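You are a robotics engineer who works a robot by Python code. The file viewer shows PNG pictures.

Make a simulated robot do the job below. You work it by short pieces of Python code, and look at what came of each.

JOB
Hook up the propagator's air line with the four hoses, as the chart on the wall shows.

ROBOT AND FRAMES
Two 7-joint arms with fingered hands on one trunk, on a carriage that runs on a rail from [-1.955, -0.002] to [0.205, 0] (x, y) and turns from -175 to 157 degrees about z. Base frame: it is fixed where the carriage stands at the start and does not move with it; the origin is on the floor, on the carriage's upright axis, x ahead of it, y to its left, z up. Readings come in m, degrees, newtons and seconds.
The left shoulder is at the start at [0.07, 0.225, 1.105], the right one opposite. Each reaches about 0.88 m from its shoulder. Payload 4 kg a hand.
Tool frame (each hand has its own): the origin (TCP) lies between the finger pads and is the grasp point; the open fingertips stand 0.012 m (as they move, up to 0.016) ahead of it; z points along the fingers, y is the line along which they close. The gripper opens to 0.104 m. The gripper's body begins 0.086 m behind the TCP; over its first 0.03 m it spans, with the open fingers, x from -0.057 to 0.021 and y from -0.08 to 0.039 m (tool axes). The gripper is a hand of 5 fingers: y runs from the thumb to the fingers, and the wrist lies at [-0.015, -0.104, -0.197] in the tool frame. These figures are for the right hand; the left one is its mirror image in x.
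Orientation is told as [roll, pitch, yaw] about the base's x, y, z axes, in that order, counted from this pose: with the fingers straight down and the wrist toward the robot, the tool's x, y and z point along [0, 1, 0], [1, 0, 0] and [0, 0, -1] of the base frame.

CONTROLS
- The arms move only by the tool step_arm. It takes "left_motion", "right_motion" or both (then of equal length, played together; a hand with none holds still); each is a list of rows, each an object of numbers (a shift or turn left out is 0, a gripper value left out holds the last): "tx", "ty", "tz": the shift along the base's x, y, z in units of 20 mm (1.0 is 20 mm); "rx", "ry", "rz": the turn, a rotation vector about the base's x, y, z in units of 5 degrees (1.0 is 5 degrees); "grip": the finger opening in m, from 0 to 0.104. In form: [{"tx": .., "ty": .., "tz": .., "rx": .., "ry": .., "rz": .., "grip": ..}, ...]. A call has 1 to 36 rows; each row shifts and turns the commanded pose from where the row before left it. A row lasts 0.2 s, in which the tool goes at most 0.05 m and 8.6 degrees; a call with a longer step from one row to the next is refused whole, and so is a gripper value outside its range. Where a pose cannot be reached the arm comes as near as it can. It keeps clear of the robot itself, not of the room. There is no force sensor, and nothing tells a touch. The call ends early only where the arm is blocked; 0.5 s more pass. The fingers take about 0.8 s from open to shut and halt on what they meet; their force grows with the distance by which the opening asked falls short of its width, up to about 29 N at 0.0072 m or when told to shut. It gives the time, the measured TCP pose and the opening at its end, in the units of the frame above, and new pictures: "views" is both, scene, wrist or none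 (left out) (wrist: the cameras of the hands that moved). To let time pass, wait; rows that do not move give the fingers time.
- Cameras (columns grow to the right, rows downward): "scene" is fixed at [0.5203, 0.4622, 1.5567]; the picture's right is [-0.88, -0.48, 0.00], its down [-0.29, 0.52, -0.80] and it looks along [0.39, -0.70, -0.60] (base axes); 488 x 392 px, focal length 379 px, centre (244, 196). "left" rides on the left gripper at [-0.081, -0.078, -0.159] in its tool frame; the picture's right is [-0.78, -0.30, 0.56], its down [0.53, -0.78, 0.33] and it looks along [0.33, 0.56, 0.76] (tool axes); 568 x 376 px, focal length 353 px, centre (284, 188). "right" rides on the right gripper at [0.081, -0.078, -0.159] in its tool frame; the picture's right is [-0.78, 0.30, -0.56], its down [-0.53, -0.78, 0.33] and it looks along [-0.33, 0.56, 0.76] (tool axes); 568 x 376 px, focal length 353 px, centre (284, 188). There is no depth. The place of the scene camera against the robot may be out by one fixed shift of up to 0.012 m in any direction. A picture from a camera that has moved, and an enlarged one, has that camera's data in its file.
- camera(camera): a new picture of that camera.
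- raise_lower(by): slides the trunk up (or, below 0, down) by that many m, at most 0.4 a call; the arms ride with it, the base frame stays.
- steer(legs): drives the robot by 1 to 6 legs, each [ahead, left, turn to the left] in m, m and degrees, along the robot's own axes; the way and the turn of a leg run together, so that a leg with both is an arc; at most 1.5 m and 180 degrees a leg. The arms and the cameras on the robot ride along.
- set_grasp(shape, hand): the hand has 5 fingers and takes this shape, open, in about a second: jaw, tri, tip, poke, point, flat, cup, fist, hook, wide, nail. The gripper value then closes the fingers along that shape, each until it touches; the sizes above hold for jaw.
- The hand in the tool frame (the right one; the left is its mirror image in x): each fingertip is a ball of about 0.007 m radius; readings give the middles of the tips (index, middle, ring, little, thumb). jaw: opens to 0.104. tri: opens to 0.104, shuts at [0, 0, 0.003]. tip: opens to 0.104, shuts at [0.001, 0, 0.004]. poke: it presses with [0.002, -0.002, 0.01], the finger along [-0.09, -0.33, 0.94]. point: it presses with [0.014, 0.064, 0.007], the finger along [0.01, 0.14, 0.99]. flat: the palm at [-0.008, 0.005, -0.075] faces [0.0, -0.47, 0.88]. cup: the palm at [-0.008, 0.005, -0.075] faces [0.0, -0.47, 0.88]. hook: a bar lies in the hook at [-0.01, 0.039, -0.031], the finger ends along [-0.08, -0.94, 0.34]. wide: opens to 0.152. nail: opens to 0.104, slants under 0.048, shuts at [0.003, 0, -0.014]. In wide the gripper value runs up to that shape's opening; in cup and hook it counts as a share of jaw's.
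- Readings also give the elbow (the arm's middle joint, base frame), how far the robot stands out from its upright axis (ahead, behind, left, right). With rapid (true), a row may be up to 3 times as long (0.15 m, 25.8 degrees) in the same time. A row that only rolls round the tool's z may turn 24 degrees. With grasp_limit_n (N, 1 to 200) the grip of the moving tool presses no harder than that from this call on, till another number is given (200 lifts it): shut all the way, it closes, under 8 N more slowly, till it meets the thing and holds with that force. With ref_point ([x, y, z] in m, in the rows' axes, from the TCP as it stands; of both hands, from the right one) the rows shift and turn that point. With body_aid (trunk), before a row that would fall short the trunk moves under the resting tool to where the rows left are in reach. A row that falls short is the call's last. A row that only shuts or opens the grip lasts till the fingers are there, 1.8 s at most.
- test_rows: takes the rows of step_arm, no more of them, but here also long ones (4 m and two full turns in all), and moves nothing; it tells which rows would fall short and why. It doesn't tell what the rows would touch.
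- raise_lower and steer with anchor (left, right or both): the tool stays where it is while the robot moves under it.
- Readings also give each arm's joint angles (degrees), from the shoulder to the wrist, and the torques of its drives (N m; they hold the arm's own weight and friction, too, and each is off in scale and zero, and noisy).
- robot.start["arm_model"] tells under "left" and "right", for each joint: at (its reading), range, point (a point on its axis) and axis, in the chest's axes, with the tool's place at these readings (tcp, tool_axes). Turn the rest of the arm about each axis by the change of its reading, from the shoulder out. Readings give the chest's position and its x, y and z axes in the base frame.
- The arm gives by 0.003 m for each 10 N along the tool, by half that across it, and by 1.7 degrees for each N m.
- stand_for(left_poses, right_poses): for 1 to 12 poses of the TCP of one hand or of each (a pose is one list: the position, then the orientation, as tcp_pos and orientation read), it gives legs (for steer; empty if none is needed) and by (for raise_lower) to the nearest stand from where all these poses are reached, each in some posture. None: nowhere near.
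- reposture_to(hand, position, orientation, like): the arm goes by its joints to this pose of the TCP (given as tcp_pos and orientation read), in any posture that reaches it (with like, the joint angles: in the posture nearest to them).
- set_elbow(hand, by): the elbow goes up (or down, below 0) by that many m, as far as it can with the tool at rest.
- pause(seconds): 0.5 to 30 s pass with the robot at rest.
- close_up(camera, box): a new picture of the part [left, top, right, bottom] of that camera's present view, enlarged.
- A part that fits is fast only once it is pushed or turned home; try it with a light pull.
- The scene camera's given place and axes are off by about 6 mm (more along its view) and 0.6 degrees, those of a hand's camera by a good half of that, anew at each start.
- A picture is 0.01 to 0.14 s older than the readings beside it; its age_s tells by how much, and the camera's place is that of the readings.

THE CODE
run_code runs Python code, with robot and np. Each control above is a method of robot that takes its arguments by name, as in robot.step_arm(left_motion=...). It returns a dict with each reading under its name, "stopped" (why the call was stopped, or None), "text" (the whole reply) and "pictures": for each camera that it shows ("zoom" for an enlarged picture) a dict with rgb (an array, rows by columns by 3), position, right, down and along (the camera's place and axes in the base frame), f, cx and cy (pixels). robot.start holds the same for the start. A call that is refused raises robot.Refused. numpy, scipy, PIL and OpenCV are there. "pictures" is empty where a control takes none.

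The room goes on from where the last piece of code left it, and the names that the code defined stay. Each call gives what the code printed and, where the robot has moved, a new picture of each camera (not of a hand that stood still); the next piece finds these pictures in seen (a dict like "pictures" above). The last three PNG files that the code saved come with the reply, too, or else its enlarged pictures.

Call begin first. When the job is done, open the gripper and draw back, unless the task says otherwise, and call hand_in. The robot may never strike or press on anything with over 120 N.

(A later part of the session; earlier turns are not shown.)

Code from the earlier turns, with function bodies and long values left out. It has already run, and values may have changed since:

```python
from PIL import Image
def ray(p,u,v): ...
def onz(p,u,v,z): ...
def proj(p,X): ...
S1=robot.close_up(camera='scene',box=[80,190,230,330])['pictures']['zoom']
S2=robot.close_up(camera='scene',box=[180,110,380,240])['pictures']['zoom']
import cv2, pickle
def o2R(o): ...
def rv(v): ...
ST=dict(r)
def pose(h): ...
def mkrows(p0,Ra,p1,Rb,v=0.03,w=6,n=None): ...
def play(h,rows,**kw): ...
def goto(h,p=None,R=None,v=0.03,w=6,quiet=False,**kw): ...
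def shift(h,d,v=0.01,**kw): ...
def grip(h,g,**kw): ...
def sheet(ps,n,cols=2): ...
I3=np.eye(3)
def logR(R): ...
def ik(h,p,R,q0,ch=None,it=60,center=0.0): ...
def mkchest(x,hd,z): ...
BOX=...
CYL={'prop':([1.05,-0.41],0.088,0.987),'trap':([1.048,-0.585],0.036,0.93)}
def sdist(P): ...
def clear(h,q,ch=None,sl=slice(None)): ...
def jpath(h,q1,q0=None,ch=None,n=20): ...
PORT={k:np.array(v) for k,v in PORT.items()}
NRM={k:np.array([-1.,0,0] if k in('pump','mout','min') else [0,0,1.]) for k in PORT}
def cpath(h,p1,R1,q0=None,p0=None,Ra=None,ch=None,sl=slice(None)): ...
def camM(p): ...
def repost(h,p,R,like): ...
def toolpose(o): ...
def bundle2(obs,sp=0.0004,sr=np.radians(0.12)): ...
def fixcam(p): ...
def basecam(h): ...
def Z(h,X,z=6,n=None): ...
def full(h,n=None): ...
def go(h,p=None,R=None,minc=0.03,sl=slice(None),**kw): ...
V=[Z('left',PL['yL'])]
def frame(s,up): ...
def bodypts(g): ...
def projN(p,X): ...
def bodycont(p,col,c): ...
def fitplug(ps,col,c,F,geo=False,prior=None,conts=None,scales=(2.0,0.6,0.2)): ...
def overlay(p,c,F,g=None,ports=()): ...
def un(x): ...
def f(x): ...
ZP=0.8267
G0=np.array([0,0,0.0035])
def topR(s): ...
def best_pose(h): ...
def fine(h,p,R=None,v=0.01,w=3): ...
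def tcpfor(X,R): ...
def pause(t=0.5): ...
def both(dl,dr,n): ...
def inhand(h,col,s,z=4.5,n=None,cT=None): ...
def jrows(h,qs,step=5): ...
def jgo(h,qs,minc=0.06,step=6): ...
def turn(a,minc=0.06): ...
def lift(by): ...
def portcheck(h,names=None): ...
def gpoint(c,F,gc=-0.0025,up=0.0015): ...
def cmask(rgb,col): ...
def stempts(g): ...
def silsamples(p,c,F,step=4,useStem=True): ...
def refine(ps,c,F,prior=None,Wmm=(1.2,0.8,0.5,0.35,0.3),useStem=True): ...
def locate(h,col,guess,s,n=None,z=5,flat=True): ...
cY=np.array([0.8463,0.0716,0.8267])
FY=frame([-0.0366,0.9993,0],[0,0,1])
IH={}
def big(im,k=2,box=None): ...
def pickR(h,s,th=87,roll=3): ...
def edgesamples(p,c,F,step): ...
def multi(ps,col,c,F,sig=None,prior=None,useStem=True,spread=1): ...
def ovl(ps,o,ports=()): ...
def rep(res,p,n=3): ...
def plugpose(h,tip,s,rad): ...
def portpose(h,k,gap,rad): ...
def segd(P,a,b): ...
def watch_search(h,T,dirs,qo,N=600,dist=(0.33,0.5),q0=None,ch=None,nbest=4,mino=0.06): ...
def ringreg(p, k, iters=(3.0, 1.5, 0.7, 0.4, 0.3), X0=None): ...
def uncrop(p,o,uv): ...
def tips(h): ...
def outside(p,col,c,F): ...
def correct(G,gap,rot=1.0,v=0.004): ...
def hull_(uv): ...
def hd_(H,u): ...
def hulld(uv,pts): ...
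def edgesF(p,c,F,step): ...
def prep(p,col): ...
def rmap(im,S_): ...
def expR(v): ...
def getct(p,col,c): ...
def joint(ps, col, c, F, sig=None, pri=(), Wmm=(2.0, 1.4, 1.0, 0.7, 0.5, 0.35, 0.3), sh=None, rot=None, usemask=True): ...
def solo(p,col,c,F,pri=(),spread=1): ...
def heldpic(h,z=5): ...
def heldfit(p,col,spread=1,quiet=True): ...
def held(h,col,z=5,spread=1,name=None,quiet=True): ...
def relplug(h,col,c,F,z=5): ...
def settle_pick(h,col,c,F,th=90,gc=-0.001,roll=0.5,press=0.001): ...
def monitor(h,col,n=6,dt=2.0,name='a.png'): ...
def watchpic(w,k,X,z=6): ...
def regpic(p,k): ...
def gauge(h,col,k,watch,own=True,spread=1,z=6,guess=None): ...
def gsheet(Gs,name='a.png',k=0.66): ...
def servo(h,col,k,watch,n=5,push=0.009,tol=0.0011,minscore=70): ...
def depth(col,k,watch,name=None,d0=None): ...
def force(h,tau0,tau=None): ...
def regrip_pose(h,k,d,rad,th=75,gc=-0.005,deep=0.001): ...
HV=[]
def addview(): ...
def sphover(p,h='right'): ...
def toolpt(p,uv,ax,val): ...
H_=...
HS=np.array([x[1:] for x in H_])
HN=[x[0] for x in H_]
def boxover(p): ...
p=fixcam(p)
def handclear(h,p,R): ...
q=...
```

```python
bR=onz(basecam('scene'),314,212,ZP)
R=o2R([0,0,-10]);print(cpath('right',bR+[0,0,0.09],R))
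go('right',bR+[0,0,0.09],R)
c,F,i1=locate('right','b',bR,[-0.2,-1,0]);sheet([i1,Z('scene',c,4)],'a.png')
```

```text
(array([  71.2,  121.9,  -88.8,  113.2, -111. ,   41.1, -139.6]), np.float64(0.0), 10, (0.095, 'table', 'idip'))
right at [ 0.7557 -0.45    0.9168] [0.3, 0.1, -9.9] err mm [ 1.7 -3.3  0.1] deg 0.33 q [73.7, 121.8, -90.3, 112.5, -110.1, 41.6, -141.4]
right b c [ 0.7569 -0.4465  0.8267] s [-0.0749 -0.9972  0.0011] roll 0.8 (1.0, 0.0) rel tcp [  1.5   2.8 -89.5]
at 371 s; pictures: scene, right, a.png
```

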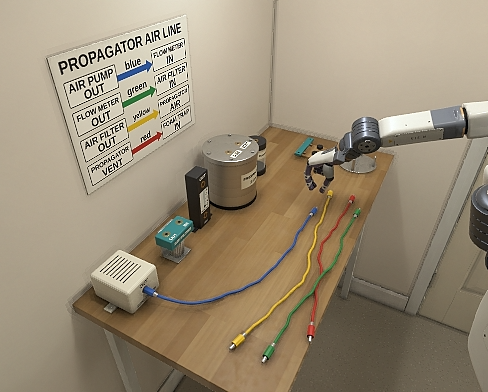

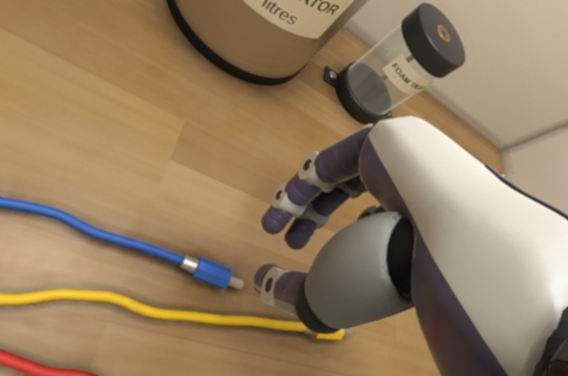

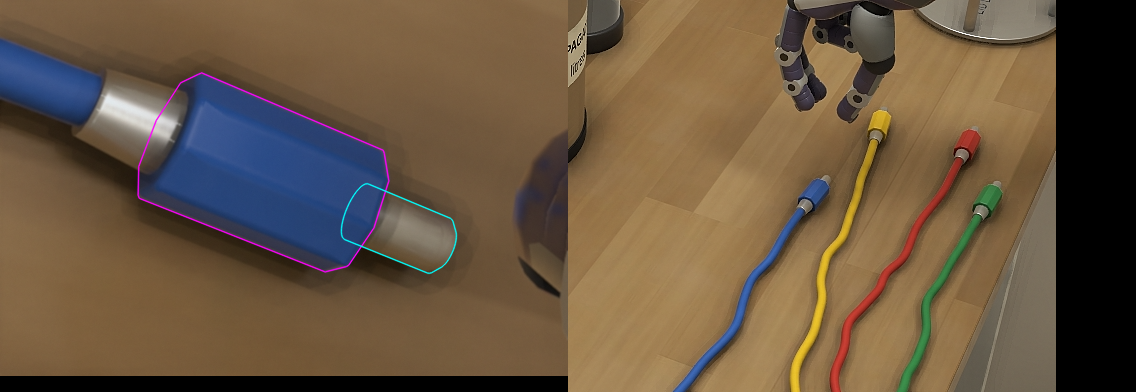

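```python
def settle_pick(h,col,c,F,th=89,gc=-0.001,roll=1,press=0.001,rev=False,side=0):
    for up in(0.005,None,'chk'):
        o=relplug(h,col,c,F);c,F=o[0],o[1];Rg=pickR(h,F[:,0]*(-1 if rev else 1),th,roll);want=gpoint(c,F,gc,0.0)+Rg[:,1]*side;e=o[6]+o[7]@G0-want
        if up=='chk' or up is None:Rg=o[7] if np.linalg.norm(logR(o[7]@Rg.T))<0.05 else Rg
        print(' plug',c,np.round(F[:,0],3),o[4],'err',np.round(e*1000,1),'deg',np.round(np.degrees(logR(o[7]@Rg.T)),1))
        if up=='chk':break
        d=tcpfor(want+[0,0,up if up else 0.002-press],Rg)-o[6]
        if np.abs(d[:2]).max()>0.006 or abs(c[2]-ZP)>0.005:raise RuntimeError('fit off')
        play(h,mkrows(np.zeros(3),o[7],d,Rg,0.005,2))
    IH[h]=(o[2],o[3]);return o
Rg=pickR('right',-F[:,0],90,1);pg=tcpfor(c+Rg[:,1]*0.002,Rg)
Rp=o2R([0,0,98]);pp=np.array([0.895,-0.245,0.835]);a=cpath('right',pg,Rg);print(a);a=cpath('right',pg+[0,0,0.03],Rg,a[0],pg,Rg);a=cpath('right',pp+[0,0,0.03],Rp,a[0],pg+[0,0,0.03],Rg,sl=slice(2,None));print(a,handclear('right',pp,Rp))
grip('right',0.027);go('right',pg+[0,0,0.02],Rg,v=0.015,minc=0.01)
o=settle_pick('right','b',c,F,th=90,gc=0,rev=True,side=0.002);Image.fromarray(o[5]).save('a.png')
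```

```text
(array([  66.3,  115.2, -100.7,  107. , -121.2,   23.4, -134.1]), np.float64(0.0), 27, (0.009, 'table', 'mdip'))
(array([  46.8,   55.2,  -20.6,   54.3,  -90. ,   94.4, -170. ]), np.float64(0.4223), 2, (0.022, 'prop', 'neck')) [(-8, 'prop', 'wrist'), (13, 'table', 'idip'), (62, 'meter', 'hypo')]
opening 0.0261 [[0.0096, 0.0206, 0.0037], [-0.0093, 0.021, 0.0043], [-0.0251, -0.0073, -0.0551], [-0.037, -0.0081, -0.0617], [0.0002, -0.0215, 0.0034]]
right at [ 0.7585 -0.4447  0.8514] [-0.1, -0.8, -4.3] err mm [-0.3  1.9  1.2] deg 0.22 q [72.6, 117.5, -100.1, 108.9, -116.3, 29.8, -140.9]
 plug [ 0.756  -0.4465  0.8272] [-0.101 -0.993  0.061] [140.2] err [ 1.3  2.1 20.7] deg [-0.1  0.2  1.5]
 plug [ 0.747  -0.4362  0.8456] [ 0.067 -0.963 -0.259] [89.7] err [  8.7  -9.1 -13.1] deg [ 0.1 -0.2 -9.6]
Traceback (most recent call last):
  File "code83", line 15, in <module>
    o=settle_pick('right','b',c,F,th=90,gc=0,rev=True,side=0.002);Image.fromarray(o[5]).save('a.png')
  File "code83", line 9, in settle_pick
    if np.abs(d[:2]).max()>0.006 or abs(c[2]-ZP)>0.005:raise RuntimeError('fit off')
                                                       ^^^^^^^^^^^^^^^^^^^^^^^^^^^^^
RuntimeError: fit off
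at 374 s; pictures: scene, right, 640_zoom.png, 642_zoom.png
```

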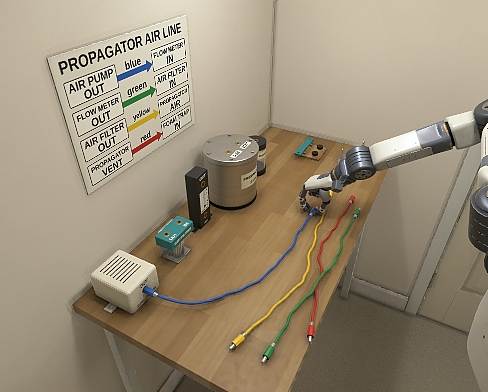

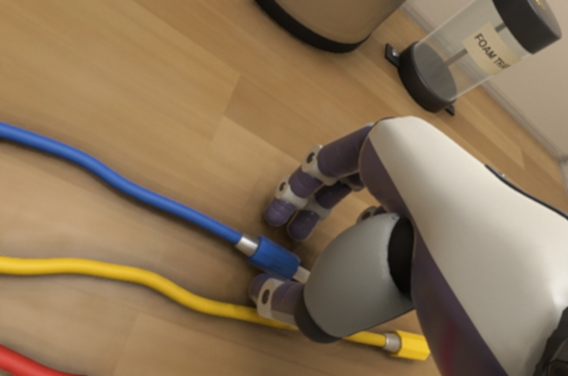

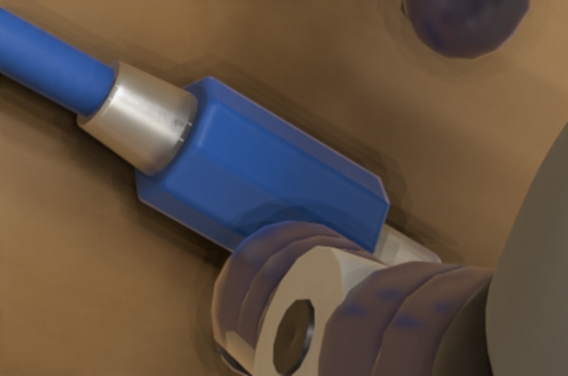

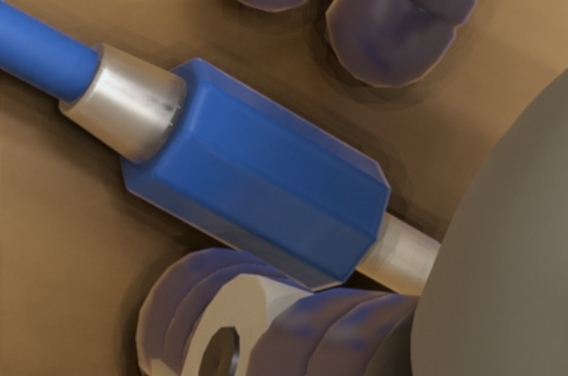

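```python
shift('right',[0,0,0.03],0.01);go('right',[0.77,-0.42,1.02],Rg)
q=np.array(ST['right_joint angles']);qt=q+[0,0,0,0,180,-2*q[5],180];print(qt,jpath('right',qt))
jgo('right',[qt])
Rp=rv([-8,0,0])@o2R([0,0,98]);pp=np.array([0.885,-0.24,0.836])
a=cpath('right',pg,Rg);print(a);a=cpath('right',pg+[0,0,0.03],Rg,a[0],pg,Rg);a=cpath('right',pp+[0,0,0.03],Rp,a[0],pg+[0,0,0.03],Rg,sl=slice(2,None));print(a,handclear('right',pp,Rp))
```

```text
right at [ 0.7701 -0.4174  1.0195] [-0.3, -0.9, -4.7] err mm [ 0.1  2.6 -0.5] deg 0.52 q [72.2, 121.4, -70.0, 113.3, -97.2, 56.5, -151.2]
[ 72.2 121.4 -70.  113.3  82.8 -56.5  28.8] ((0.12, 'prop', 'idip'), array([ 0.7686, -0.4824,  1.0195]), array([ 0.8831, -0.2841,  1.2482]))
right jgo [0.771, -0.4184, 1.0206] [-0.1, -1.1, -4.5] [44.9, 128.4, -60.6, 113.1, 92.8, -37.5, 29.7]
(array([ 51.7, 114.3, -92.4, 107. ,  52.6, -18.1,  57.2]), np.float64(0.0), 20, (0.009, 'table', 'mdip'))
(array([ 62. ,  69. , -63.2,  64.9, 110.1, -82.2, -81.3]), np.float64(0.0), 30, (0.042, 'prop', 'wrist')) [(11, 'table', 'mdip'), (21, 'prop', 'wrist'), (65, 'meter', 'wrist')]
at 390 s; pictures: scene, right
```

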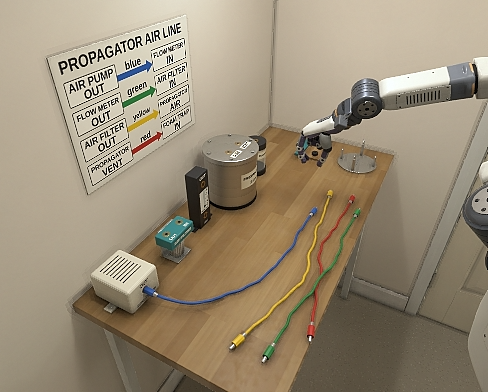

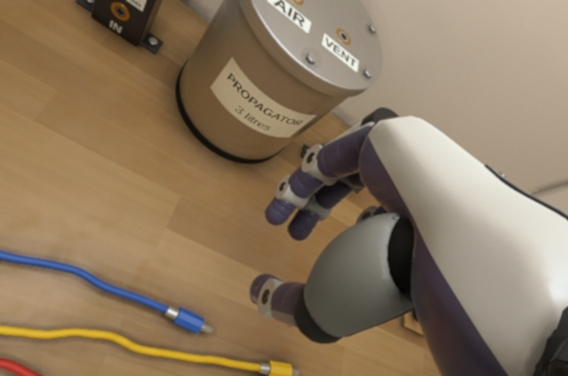

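```python
def relplug(h,col,c,F,z=5):
    p=Z(h,c+F[:,0]*0.003,z);o=solo(p,col,c,F,[(np.array([0,0,1.]),np.array([0,0,ZP+0.0006]),0.8)],spread=0)[0]
    c,F=o[0],o[1];tp,R=p['TP'],p['TR'];return c,F,R.T@(c-tp),R.T@F,o[3],overlay(p,c,F),tp,R
c=np.array([0.7565,-0.4465,ZP]);F=frame([-0.075,-0.997,0],[0,0,1])
go('right',pg+[0,0,0.02],Rg,v=0.02,minc=0.01)
o=settle_pick('right','b',c,F,th=90,gc=0,rev=True,side=0.001);Image.fromarray(o[5]).save('a.png')
grip('right',0.0,grasp_limit_n=15);shift('right',[0,0,0.025],0.008);print(tips('right'))
goto('right',pp+[0,0,0.025],Rp,v=0.02,w=7);print(tips('right'))
```

```text
right at [ 0.759  -0.4478  0.8489] [-0.1, -1.1, -4.5] err mm [ 0.2 -1.2 -1.3] deg 0.25 q [49.4, 116.5, -88.9, 108.4, 57.1, -18.7, 54.0]
 plug [ 0.7563 -0.4456  0.8273] [-0.078 -0.997  0.007] [144.3] err [ 1.4 -2.3 18.2] deg [-0.1 -0.1 -0. ]
 plug [ 0.757  -0.446   0.8274] [-0.105 -0.993  0.061] [168.2] err [-1.4  0.6  5.6] deg [0. 0. 0.]
 plug [ 0.7563 -0.4459  0.8273] [-0.106 -0.993  0.059] [166.2] err [0.4 0.6 1.7] deg [0. 0. 0.]
opening 0.0098 [[0.0084, 0.0111, 0.0043], [-0.008, 0.0113, 0.0044], [-0.0254, -0.0067, -0.0574], [-0.0364, -0.0082, -0.0643], [0.0003, -0.0141, 0.0039]]
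(0.009, [[8.4, 11.1, 4.3], [-8.0, 11.3, 4.4], [0.3, -14.1, 3.9]])
right at [ 0.8835 -0.2388  0.8612] [0.9, 7.9, 98.3] err mm [-1.5  1.2  0.2] deg 0.33 q [63.0, 69.5, -65.9, 65.5, 111.2, -80.6, -81.7]
(0.009, [[8.4, 11.1, 4.3], [-8.0, 11.3, 4.4], [0.3, -14.1, 3.9]])
at 401 s; pictures: scene, right, a.png
```

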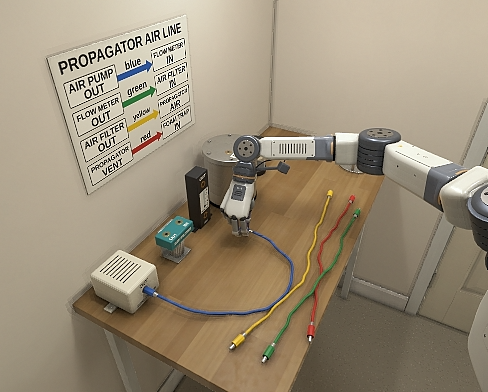

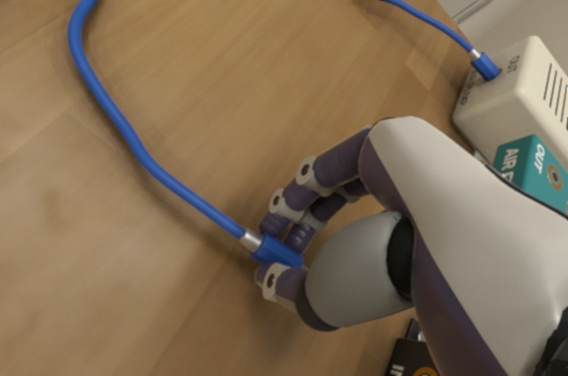

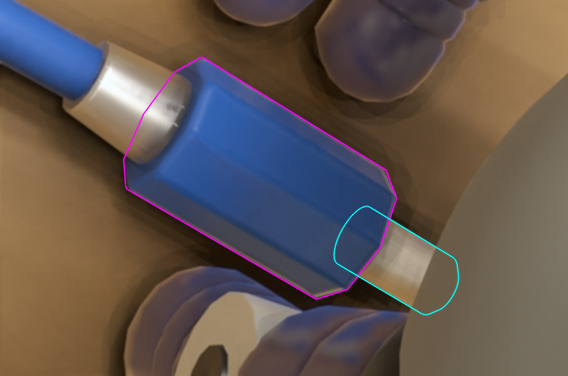

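```python
goto('right',[0.888,-0.225,0.8345],rv([-3,0,0])@o2R([0,0,106]),v=0.01,w=3);print(handclear('right',*pose('right')))
grip('right',0.03,grasp_limit_n=200);pause(1.0);shift('right',[0,0,0.05],0.01);pause(1)
p=Z('scene',np.array([0.88,-0.24,0.83]),3,'a.png')
```

```text
right at [ 0.891  -0.2255  0.8342] [1.0, 3.0, 106.2] err mm [ 3.  -0.5 -0.3] deg 0.27 q [61.1, 63.6, -64.8, 55.9, 114.5, -84.5, -94.3]
[(5, 'prop', 'wrist'), (11, 'table', 'mdip'), (44, 'meter', 'wrist')]
opening 0.0298 [[0.0085, 0.0221, 0.0035], [-0.0095, 0.0221, 0.0048], [-0.0251, -0.0071, -0.0563], [-0.0361, -0.0081, -0.0617], [0.0005, -0.0244, 0.0027]]
at 407 s; pictures: scene, right, a.png
```

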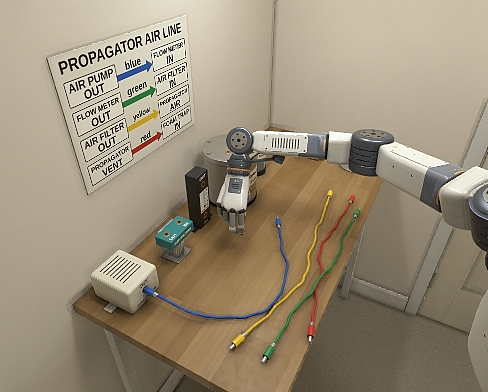

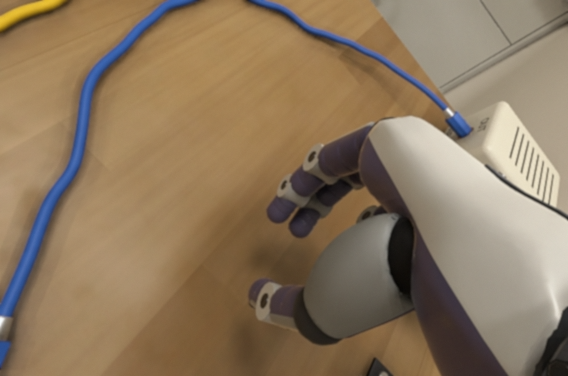

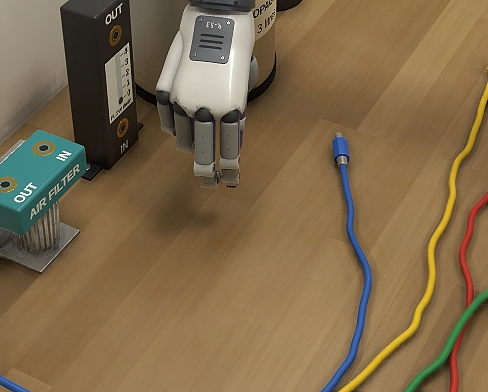

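```python
c,F,i1=locate('scene','b',onz(basecam('scene'),278,221,ZP),[0.6,-0.8,0]);Image.fromarray(i1).save('a.png')
a0=np.degrees(np.arctan2(F[1,0],F[0,0]));print(a0)
for da in(0,10,20,30):
    for th in(88,85):
        s_=rv([0,0,da])@F[:,0];R=pickR('right',s_,th,1);p1=tcpfor(c,R)
        q,e=ik('right',p1,R,[80,60,-100,70,-115,95,-10],center=0.3);print(da,th,handclear('right',p1,R),np.round(q),round(e,4))
```

```text
scene b c [ 0.8291 -0.3473  0.8267] s [ 0.4923 -0.8704 -0.0003] roll -7.1 (0.61, 0.005) rel tcp 
-60.50517673868418
0 88 [(-19, 'prop', 'cam'), (9, 'table', 'mdip'), (53, 'meter', 'wrist')] [  85.   66. -107.   66.  -88.  107.   -4.] 0.0
0 85 [(-11, 'prop', 'cam'), (8, 'table', 'mdip'), (57, 'meter', 'wrist')] [  85.   66. -107.   68.  -90.  107.   -1.] 0.0
10 88 [(-12, 'prop', 'cam'), (9, 'table', 'mdip'), (66, 'meter', 'wrist')] [  85.   67. -107.   71.  -94.  106.  -10.] 0.0
10 85 [(-2, 'prop', 'cam'), (8, 'table', 'mdip'), (72, 'meter', 'wrist')] [  85.   68. -107.   73.  -95.  106.   -7.] 0.0
20 88 [(2, 'prop', 'cam'), (9, 'table', 'mdip'), (71, 'meter', 'cam')] [  85.   69. -106.   76.  -99.  105.  -16.] 0.0
20 85 [(8, 'table', 'mdip'), (11, 'prop', 'cam'), (73, 'meter', 'cam')] [  84.   69. -106.   79. -101.  105.  -13.] 0.0
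30 88 [(9, 'table', 'mdip'), (19, 'prop', 'cam'), (63, 'meter', 'cam')] [  84.   71. -104.   81. -105.  104.  -22.] 0.0
30 85 [(8, 'table', 'mdip'), (29, 'prop', 'cam'), (68, 'meter', 'cam')] [  83.   72. -104.   84. -107.  104.  -19.] 0.0
at 407 s; pictures: a.png
```

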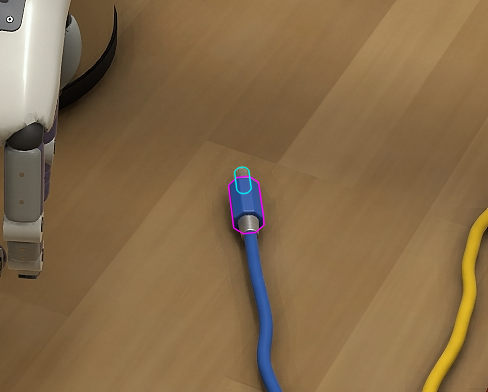

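```python
cB,FB=c,F
for th,da in((77,12),(75,12),(75,15),(72,10)):
    R=pickR('right',rv([0,0,da])@F[:,0],th,1);p1=tcpfor(c+[0,0,0.004],R);print(th,da,handclear('right',p1,R))
Rg=pickR('right',rv([0,0,12])@F[:,0],75,1);pg=tcpfor(c+[0,0,0.004],Rg)
qh,e=ik('right',pg+[-0.04,0,0.14],Rg,[80,66,-100,75,-95,100,-5],center=0.2);print(qh,e,clear('right',qh))
go('right',[0.8,-0.27,1.02],o2R([0,0,70]));go('right',[0.78,-0.3,1.04],o2R([10,0,0]));print(jpath('right',qh))
```

```text
77 12 [(11, 'table', 'mdip'), (28, 'prop', 'cam'), (85, 'meter', 'cam')]
75 12 [(10, 'table', 'mdip'), (34, 'prop', 'cam'), (86, 'meter', 'cam')]
75 15 [(10, 'table', 'mdip'), (39, 'prop', 'cam'), (86, 'meter', 'cam')]
72 10 [(10, 'table', 'mdip'), (42, 'prop', 'cam'), (89, 'meter', 'cam')]
[ 135.456    71.782  -145.       96.6132  -90.9077  113.        4.3081] 0.019647872061210273 (0.134, 'prop', 'tip')
right at [ 0.8036 -0.2698  1.0203] [-0.1, 0.0, 69.6] err mm [3.6 0.2 0.3] deg 0.41 q [65.6, 98.2, -58.7, 96.7, 120.8, -70.4, -47.7]
right at [ 0.7764 -0.2993  1.0406] [9.9, -0.5, 0.2] err mm [-3.6  0.7  0.6] deg 0.55 q [57.1, 117.9, -55.5, 120.0, 90.1, -50.5, 40.6]
((0.092, 'table', 'idip'), array([ 0.7665, -0.3366,  0.9269]), array([ 0.9053, -0.0708,  1.1149]))
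at 412 s; pictures: scene, right
```

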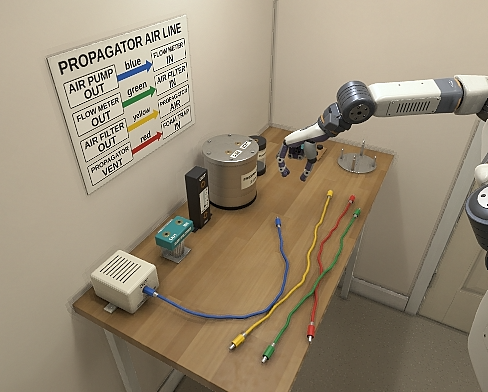

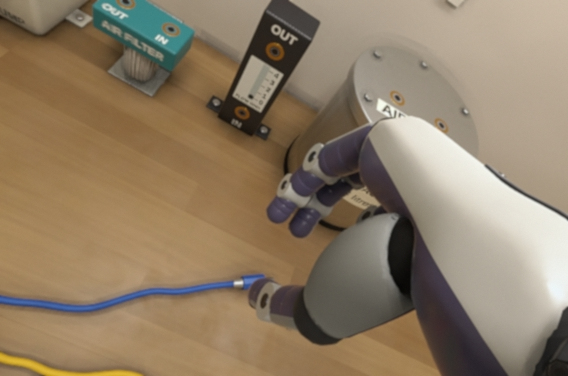

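```python
lift(0.05)
R1=pickR('right',[1,0.3,0],75,0);qh,e=ik('right',[0.81,-0.3,0.96],R1,[80,66,-100,75,-110,90,-35],center=0.1);print(qh,e,jpath('right',qh))
jgo('right',[qh])
print(cpath('right',pg+[0,0,0.05],Rg))
go('right',pg+[-0.01,0.005,0.05],Rg,minc=0.02)
c,F,i1=locate('right','b',cB,FB[:,0]);Image.fromarray(i1).save('a.png')
```

```text
[0.1997, -0.001, 1.2053] [-0.701, 0.239]
[  83.3772   89.3802  -94.356   119.9935 -132.3177   95.5411  -43.8046] 1.6653345369377348e-16 ((0.105, 'table', 'mdip'), array([ 0.7589, -0.3082,  0.9405]), array([ 0.8868, -0.1043,  1.1768]))
right jgo [0.8093, -0.2989, 0.9602] [15.0, 0.4, -73.6] [29.9, 89.2, -40.4, 120.1, -132.4, 96.0, -44.0]
(array([  66.3,   69.5,  -81.4,   81.7, -111.7,  112.4,    0.1]), np.float64(0.0016), 2, (0.06, 'table', 'mdip'))
right at [ 0.8194 -0.3426  0.8845] [15.1, -1.3, -138.5] err mm [ 0.8 -1.   0.4] deg 0.32 q [60.3, 69.4, -73.9, 83.9, -113.7, 115.3, 1.1]
right b c [ 0.8286 -0.3463  0.8267] s [ 0.4962 -0.8682  0.0005] roll 1.0 (0.94, 0.004) rel tcp [  9.1  -5.1 -57.9]
at 430 s; pictures: scene, right, left, a.png
```

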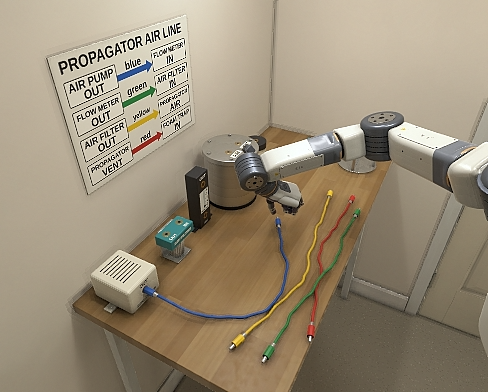

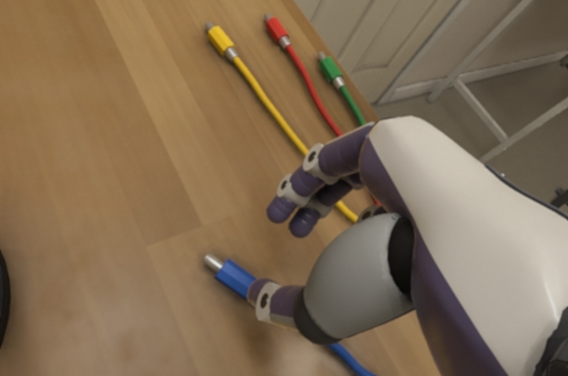

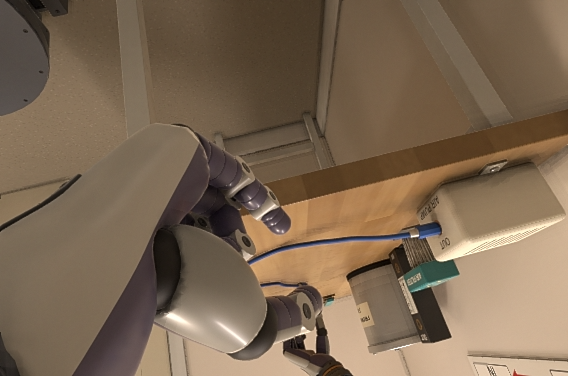

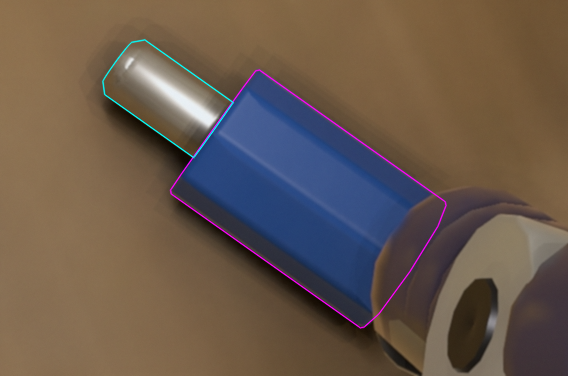

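```python
RADm=[0,-0.05,1]
p2,R2=regrip_pose('right','min',0.0,RADm,86,-0.001,0);qo=ik('right',p2,R2,[80,40,-100,40,-112,85,-58])[0]
W_=watch_search('left',PORT['min']+NRM['min']*0.005,[[-0.52,0.84,0.12]],qo,900,dist=(0.38,0.55))
```

```text
1.25 [ 44.  -7. -57.  62. -65.  43. -45.] [ 0.8056 -0.0499  0.9896] [ 128.   42. -109.] dir [-0.51  0.85  0.15] 0.44 0.105 (0.078, 'table', 'cam') path (np.float64(0.0), 17, (0.062, 'table', 'iprox'))
1.46 [ 45.   2. -61.  73. -74.  46. -36.] [ 0.7708 -0.0194  0.9667] [ 122.   51. -117.] dir [-0.51  0.85  0.16] 0.49 0.154 (0.08, 'table', 'imcp') path (np.float64(0.0), 25, (0.058, 'table', 'iprox'))
1.47 [ 35.  10. -52.  80. -64.  53. -53.] [0.7169 0.0398 0.9701] [ 137.   46. -108.] dir [-0.52  0.85  0.09] 0.55 0.222 (0.072, 'table', 'imcp') path (np.float64(0.0), 34, (0.058, 'table', 'imcp'))
1.57 [ 37.   5. -58.  83. -78.  29. -39.] [0.7707 0.0018 0.9882] [137.  47. -91.] dir [-0.55  0.82  0.14] 0.51 0.16 (0.09, 'table', 'imcp') path (np.float64(0.0), 28, (0.063, 'table', 'imcp'))
at 430 s; pictures: none, as the robot has not moved
```

```python
x=W_[1];go('left',x[2]+[0,0.15,0.03],x[3]);go('left',x[2],x[3])
p=regpic(watchpic('left','min',PORT['min']),'min');print(p['reg']);i0=overlay(p,None,None,ports=['min'])
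Rg=pickR('right',rv([0,0,12])@F[:,0],75,1)
fine('right',tcpfor(c+[0,0,0.02],Rg),Rg)
o=relplug('right','b',c,F);e=o[6]+o[7]@G0-o[0];print(np.round(e*1000,1),ST['right_joint angles'])
play('right',mkrows(np.zeros(3),I3,-e+[0,0,0.0035],I3,0.005))
o=relplug('right','b',o[0],o[1]);e=o[6]+o[7]@G0-o[0];print(np.round(e*1000,1),handclear('right',*pose('right')));sheet([i0,o[5]],'a.png')
```

```text
left at [0.7711 0.1314 0.9963] [121.7, 51.6, -116.5] err mm [ 0.3  0.8 -0.4] deg 0.39 q [46.9, 14.2, -49.9, 74.5, -67.1, 60.3, -39.7]
left at [ 0.7732 -0.0212  0.9676] [122.0, 51.6, -117.0] err mm [ 2.4 -1.8  0.9] deg 0.41 q [44.5, 0.8, -59.0, 72.4, -75.9, 47.3, -36.1]
(array([0.25, 0.12]), 1.0, 0.74, 0.03)
right fine err mm [1.2 0.5 0.5] deg [-0.1 -0.2 -0.2]
[ 0.  -0.7 19.8] [57.9, 67.0, -74.9, 78.9, -115.4, 110.6, -0.1]
[ 0.9 -0.4  3.7] [(10, 'table', 'mdip'), (36, 'prop', 'cam'), (86, 'meter', 'cam')]
at 436 s; pictures: scene, right, left, a.png
```

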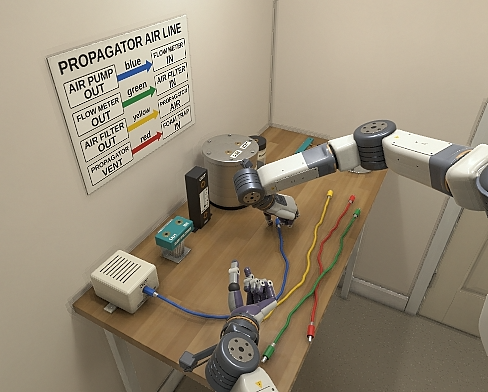

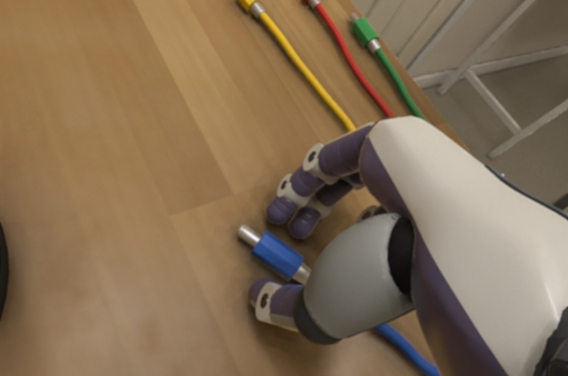

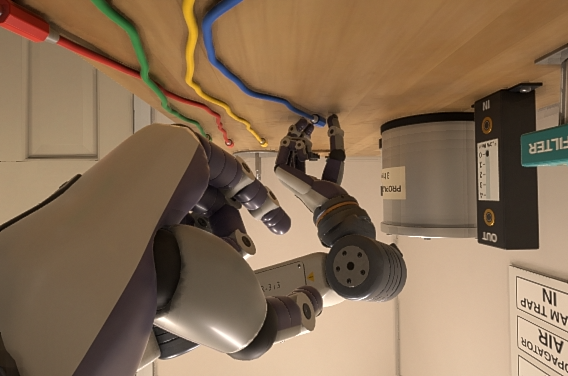

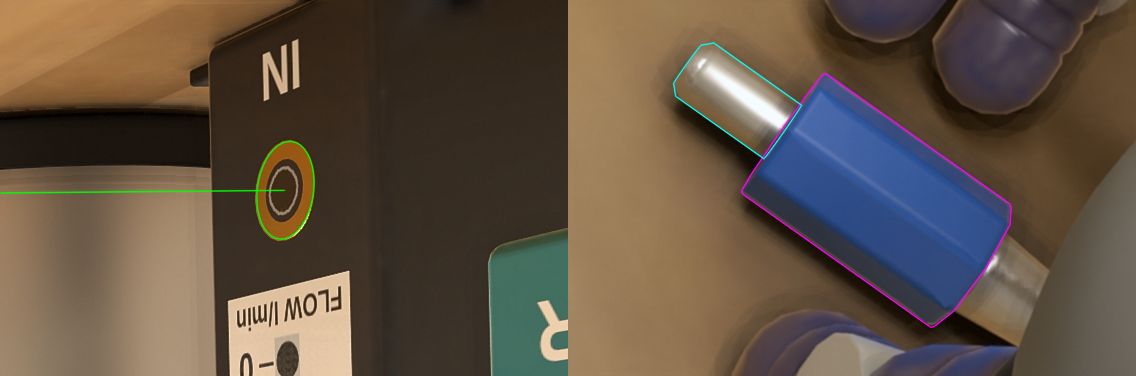

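```python
Ra=pickR('right',[1,0,0],75,1);pa=tcpfor([0.865,-0.25,ZP+0.012],Ra);pb=tcpfor([0.935,-0.246,ZP+0.012],Ra)
p0,R_=pose('right');a=cpath('right',pa,Ra,sl=slice(4,None));print(a,cpath('right',pb,Ra,a[0],pa,Ra,sl=slice(4,None)))
assert a[3][0]>0.015
grip('right',0.0,grasp_limit_n=15);shift('right',[0,0,0.008],0.004);print(tips('right'))
goto('right',pa,Ra,v=0.02,w=7);goto('right',pb,Ra,v=0.02);print(tips('right'))
goto('right',pb-[0,0,0.0075],Ra,v=0.005)
grip('right',0.021,grasp_limit_n=200);pause(0.5)
c,F,i1=locate('right','b',[0.937,-0.25,ZP],[1,-0.1,0]);Image.fromarray(i1).save('a.png')
```

```text
(array([  72.1,   65.2,  -97.5,   95.1, -130.5,   94.9,  -22.3]), np.float64(0.0), 8, (0.018, 'table', 'tip')) (array([  74.9,   57.3,  -98.6,   77.3, -128.5,   89.5,  -31. ]), np.float64(0.0), 23, (0.025, 'table', 'tip'))
opening 0.0093 [[0.0076, 0.0128, 0.004], [-0.0071, 0.012, 0.0037], [-0.0248, -0.0077, -0.0618], [-0.036, -0.0058, -0.0669], [0.0005, -0.0114, 0.0032]]
(0.0092, [[7.6, 12.8, 4.0], [-7.1, 12.0, 3.7], [0.5, -11.4, 3.2]])
right at [ 0.8634 -0.2509  0.8416] [14.9, -1.4, -89.8] err mm [-0.7 -1.  -0.5] deg 0.46 q [60.1, 65.2, -81.9, 95.0, -135.7, 98.7, -26.2]
right at [ 0.9361 -0.2453  0.8425] [15.0, -0.6, -89.9] err mm [2.  0.6 0.4] deg 0.41 q [63.5, 57.3, -80.8, 76.9, -136.2, 93.8, -35.7]
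(0.0095, [[9.2, 12.7, 3.3], [-10.1, 13.2, 4.7], [0.5, -11.4, 3.2]])
right at [ 0.9329 -0.246   0.8351] [15.0, -1.3, -89.8] err mm [-1.2 -0.1  0.5] deg 0.36 q [63.0, 56.8, -81.2, 76.7, -136.8, 93.8, -35.1]
opening 0.0184 [[0.0085, 0.0158, 0.0035], [-0.01, 0.0176, 0.0046], [-0.025, -0.0049, -0.0646], [-0.0371, -0.0055, -0.0717], [-0.0006, -0.0162, 0.0034]]
right b c [ 0.9328 -0.2467  0.8267] s [ 0.9795 -0.2016  0.0002] roll -18.5 (0.81, 0.037) rel tcp [-0.3 -1.4 -7.4]
at 445 s; pictures: scene, right, a.png
```

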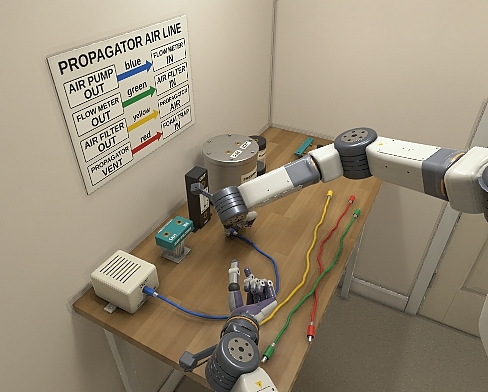

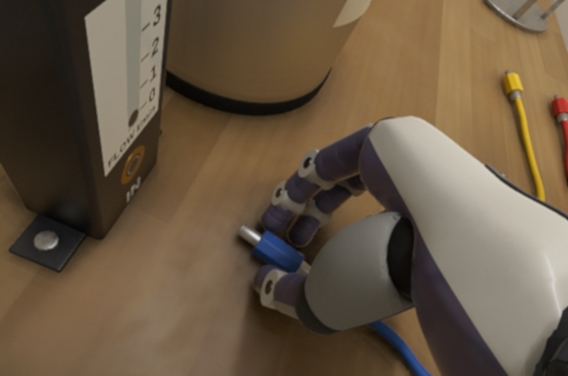

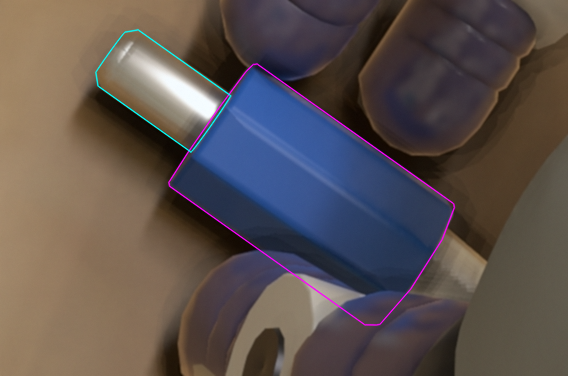

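```python
grip('right',0.025)
Rg=pickR('right',[1,-0.1,0],86,1)
fine('right',tcpfor(gpoint(c,F,-0.001,0.004),Rg),Rg,v=0.004,w=3)
for up in(0.0012,None):
    o=relplug('right','b',c,F);c,F=o[0],o[1];e=o[6]+o[7]@G0-gpoint(c,F,-0.0012,0);print(c,F[:,0],o[4],np.round(e*1000,1))
    if up is None:break
    d=-e+[0,0,up];assert np.abs(d).max()<0.006
    play('right',mkrows(np.zeros(3),I3,d,I3,0.005))
IH['right']=(o[2],o[3]);Image.fromarray(o[5]).save('a.png');print(handclear('right',*pose('right')))
```

```text
opening 0.0244 [[0.008, 0.019, 0.004], [-0.0089, 0.0194, 0.004], [-0.0247, -0.0074, -0.0565], [-0.0369, -0.009, -0.0629], [-0.0003, -0.0201, 0.0032]]
right fine err mm [-0.6 -0.5  1. ] deg [-0.1 -0.1 -0.2]
[ 0.9314 -0.2515  0.8277] [ 0.9747 -0.1636  0.1523] [59.8] [0.9 4.3 4. ]
[ 0.9305 -0.2541  0.8273] [ 0.9579 -0.286  -0.0242] [170.0] [1.  3.2 1.7]
[(11, 'table', 'mdip'), (29, 'meter', 'cam'), (55, 'prop', 'ipip')]
at 448 s; pictures: scene, right, a.png
```

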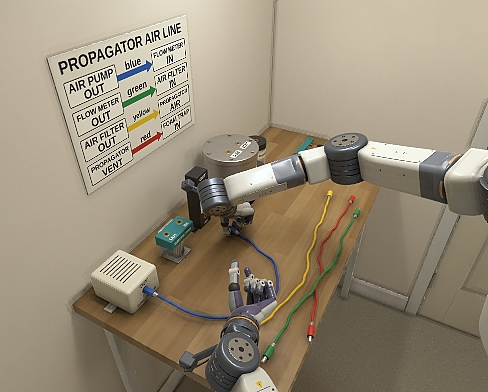

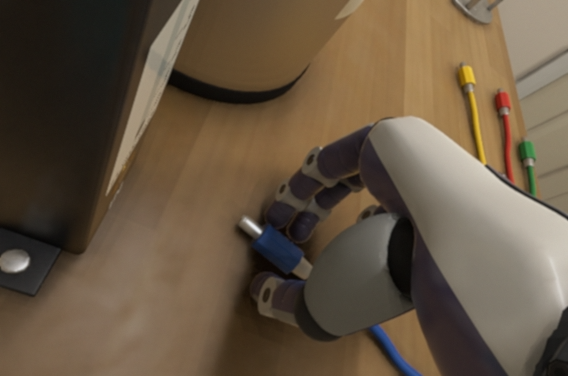

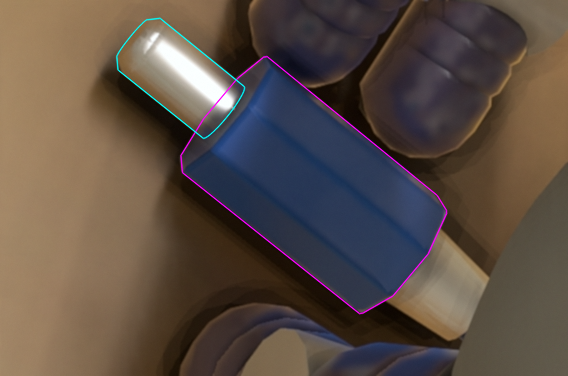

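```python
grip('right',0.0,grasp_limit_n=15);shift('right',[0,0,0.014],0.005)
IH['right']=(np.array([0.0005,-0.001,0.0055]),frame([1,0,0.07],[0,0,-1]))
ps,o=held('right','b');print(tips('right'));i0=ovl(ps,o)
p1,R1=portpose('right','min',0.012,RADm);print(handclear('right',p1,R1),handclear('right',*portpose('right','min',-0.006,RADm)))
assert handclear('right',p1,R1)[0][0]>4 and o[3][0]>60
goto('right',p1,R1,v=0.015,w=4)
Gs=servo('right','b','min',['left','scene'],push=0.007,minscore=50);gsheet(Gs);print(handclear('right',*pose('right')))
```

```text
opening 0.0105 [[0.0079, 0.0154, 0.0036], [-0.0085, 0.0113, 0.0033], [-0.0247, -0.0074, -0.055], [-0.0369, -0.0088, -0.062], [0.0003, -0.013, 0.004]]
  c [0.7 1.1 4.7] s [0.984 0.142 0.107] tip [26.2  4.8  7.5] [ 0. -0.] [97.8]
(0.0113, [[7.7, 13.3, 3.6], [-8.5, 11.3, 3.3], [-0.4, -11.9, 2.6]])
[(17, 'meter', 'idip'), (36, 'prop', 'ipip'), (37, 'table', 'mdip')] [(-1, 'meter', 'idip'), (32, 'prop', 'mpip'), (37, 'table', 'mdip')]
right at [ 0.9776 -0.2426  0.8628] [6.4, 2.0, -81.9] err mm [0.1 0.8 2.4] deg 0.09 q [69.1, 52.2, -80.1, 62.0, -131.6, 90.4, -57.3]
  c [ 2.  -1.1  0.6] s [0.908 0.262 0.326] tip [25.6  5.7  9.1] [ 0. -0.] [74.7]
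t 451.5 gap 13.0 lat [ 0.    0.25 -0.35] turn [ 0.  -6.7  3.6] shifts [-0.  -0.   0.  -0.  -0.5 -1.4] [-19.7, -1.8, 62.7] reg [(1.0, 0.8), (0.95, 0.91)] in hand [1.  0.5 3.7] [0.95 0.21 0.22] 0.5
  c [ 4.9 -3.1 -3.9] s [ 0.99   0.132 -0.043] tip [30.7  0.3 -5. ] [ 0. -0.] [37.6]
t 453.0 gap 2.2 lat [0.   2.94 8.47] turn [ 0.   9.3 -1.3] shifts [ 0.  -0.1  0.1 -0.   0.2 -1.9] [0.5, -24.3, 18.1] reg [(0.85, 0.66), (0.8, 0.3)] in hand [ 3.  -1.6 -0.7] [0.99 0.16 0.03] 0.7
poor fit or far off: stop
[(7, 'meter', 'idip'), (32, 'prop', 'ipip'), (35, 'table', 'mdip')]
at 453 s; pictures: scene, right, a.png
```

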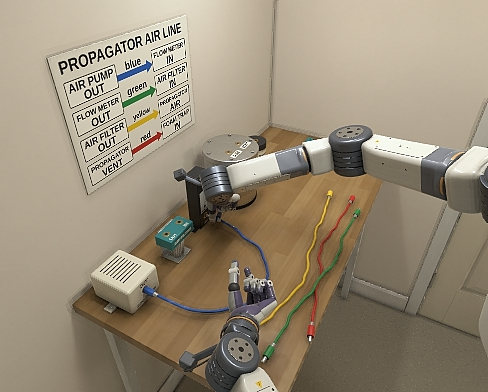

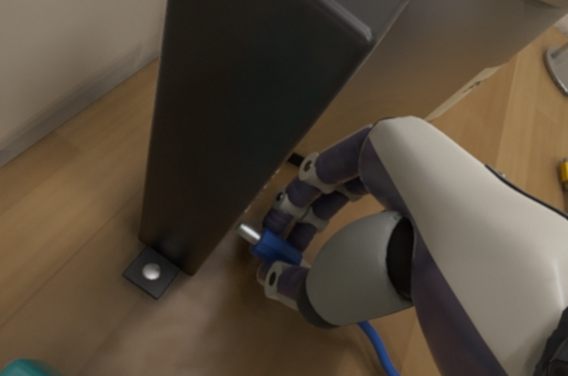

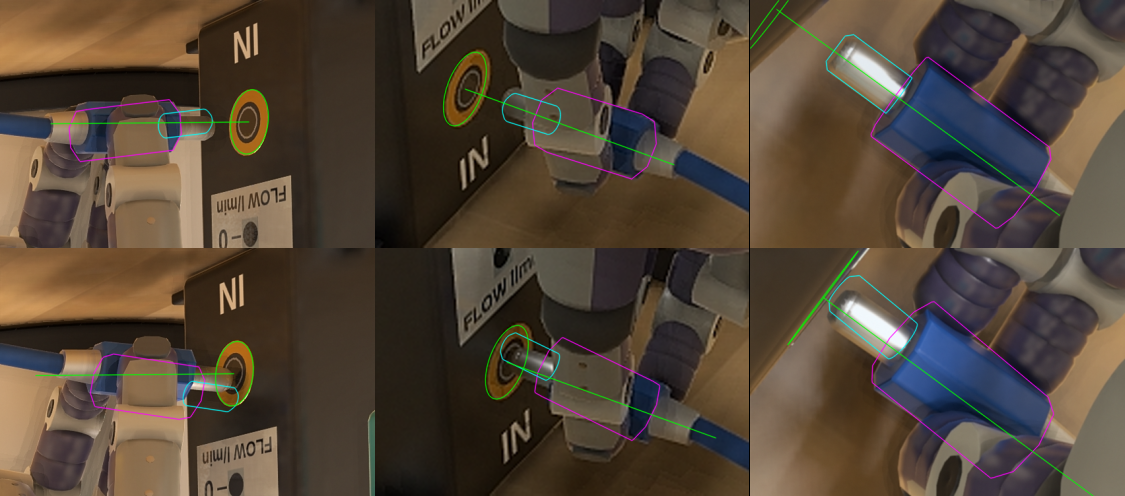

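```python
shift('right',[-0.03,0,0],0.015)
Rg=pickR('right',[1,0,0],86,1);goto('right',[0.932,-0.246,0.8335],Rg,v=0.012,w=5)
grip('right',0.025,grasp_limit_n=200);pause(0.5)
ims=[]
for G in Gs:
    for p in G['ps']:
        im=np.array(p['rgb']).astype(np.uint8).copy();cs,_=cv2.findContours(p['mask'],cv2.RETR_LIST,cv2.CHAIN_APPROX_NONE);cv2.drawContours(im,cs,-1,(255,255,0),1)
        if p['ct'] is not None:
            for u in p['ct'].astype(int):im[u[1],u[0]]=(255,0,0)
        ims.append(im)
sheet(ims,'a.png',3)
```

```text
right at [ 0.933  -0.2453  0.8322] [3.9, -0.7, -90.0] err mm [ 1.   0.7 -1.3] deg 0.32 q [65.4, 52.6, -80.7, 66.5, -130.2, 97.1, -46.9]
opening 0.025 [[0.0076, 0.02, 0.0039], [-0.0088, 0.0186, 0.0038], [-0.0251, -0.0077, -0.0563], [-0.0365, -0.0069, -0.0635], [0.0002, -0.0207, 0.0031]]
at 457 s; pictures: scene, right, a.png
```

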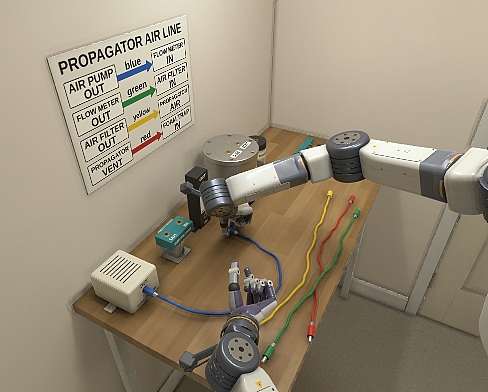

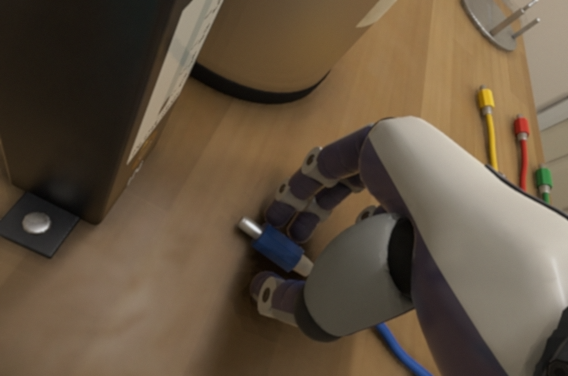

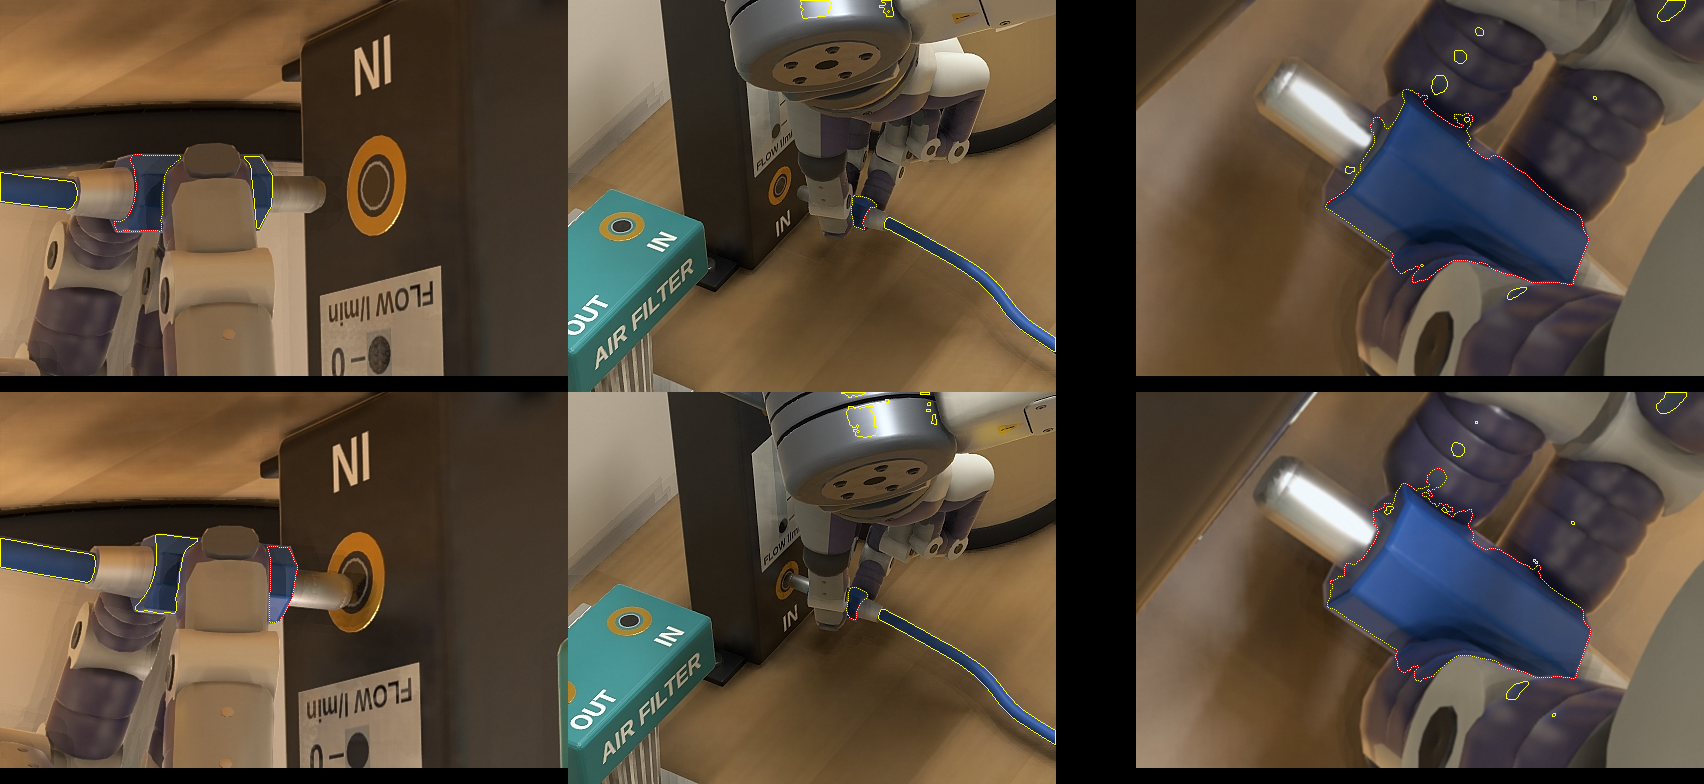

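```python
def coremask(rgb,col):
    a=cv2.GaussianBlur(np.asarray(rgb).astype(np.float32),(0,0),0.7);R_,G_,B_=a[...,0],a[...,1],a[...,2]
    if col=='b':m=(B_>R_*1.55)&(G_>R_*1.15)&(B_>G_*1.2)&(B_>35)
    elif col=='g':m=(G_>R_*1.35)&(G_>B_*1.35)&(G_>35)
    elif col=='r':m=(R_>G_*2.8)&(R_>B_*2.6)&(R_>70)
    else:m=(R_>B_*4.5)&(G_>R_*0.6)&(G_<R_*1.0)&(R_>110)
    return cv2.morphologyEx(m.astype(np.uint8),cv2.MORPH_OPEN,np.ones((3,3),np.uint8))
def getct(p,col,c):
    if 'ct' not in p:
        cs,_=cv2.findContours(coremask(p['rgb'],col),cv2.RETR_EXTERNAL,cv2.CHAIN_APPROX_NONE);sc=p['f']/((c-p['position'])@p['along'])/1000
        cs=[x[:,0,:] for x in cs if cv2.contourArea(x)>6*sc*sc];ct=np.concatenate(cs)[::2]+0.5 if cs else np.zeros((0,2))
        ct=ct[np.linalg.norm(ct-proj(p,c),axis=1)<20*sc];p['ct']=ct if len(ct) else None
    return p['ct']
FER=dict(r1=0.0056,r2=0.0046,x2=-0.023)
def ferpts(f):return np.concatenate([np.c_[np.full(24,x),r_*np.cos(np.arange(24)*np.pi/12),r_*np.sin(np.arange(24)*np.pi/12)] for x,r_ in((-0.013,f['r1']),(f['x2'],f['r2']))])
ims=[]
for p in V[:3]:
    p.pop('col',None);o=solo(p,'y',cY,FY,spread=0)[0];im=overlay(p,o[0],o[1]);uv=projN(p,ferpts(FER)@o[1].T+o[0]);cv2.polylines(im,[np.round((uv[hull_(uv)[0]]-.5)*16).astype(np.int32)],True,(0,255,0),1,cv2.LINE_AA,4);ims.append(im)
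sheet([big(ims[0],2,(284,0,568,200)),big(ims[2],2,(250,30,534,230))],'a.png')
```

```text
at 457 s; pictures: a.png
```

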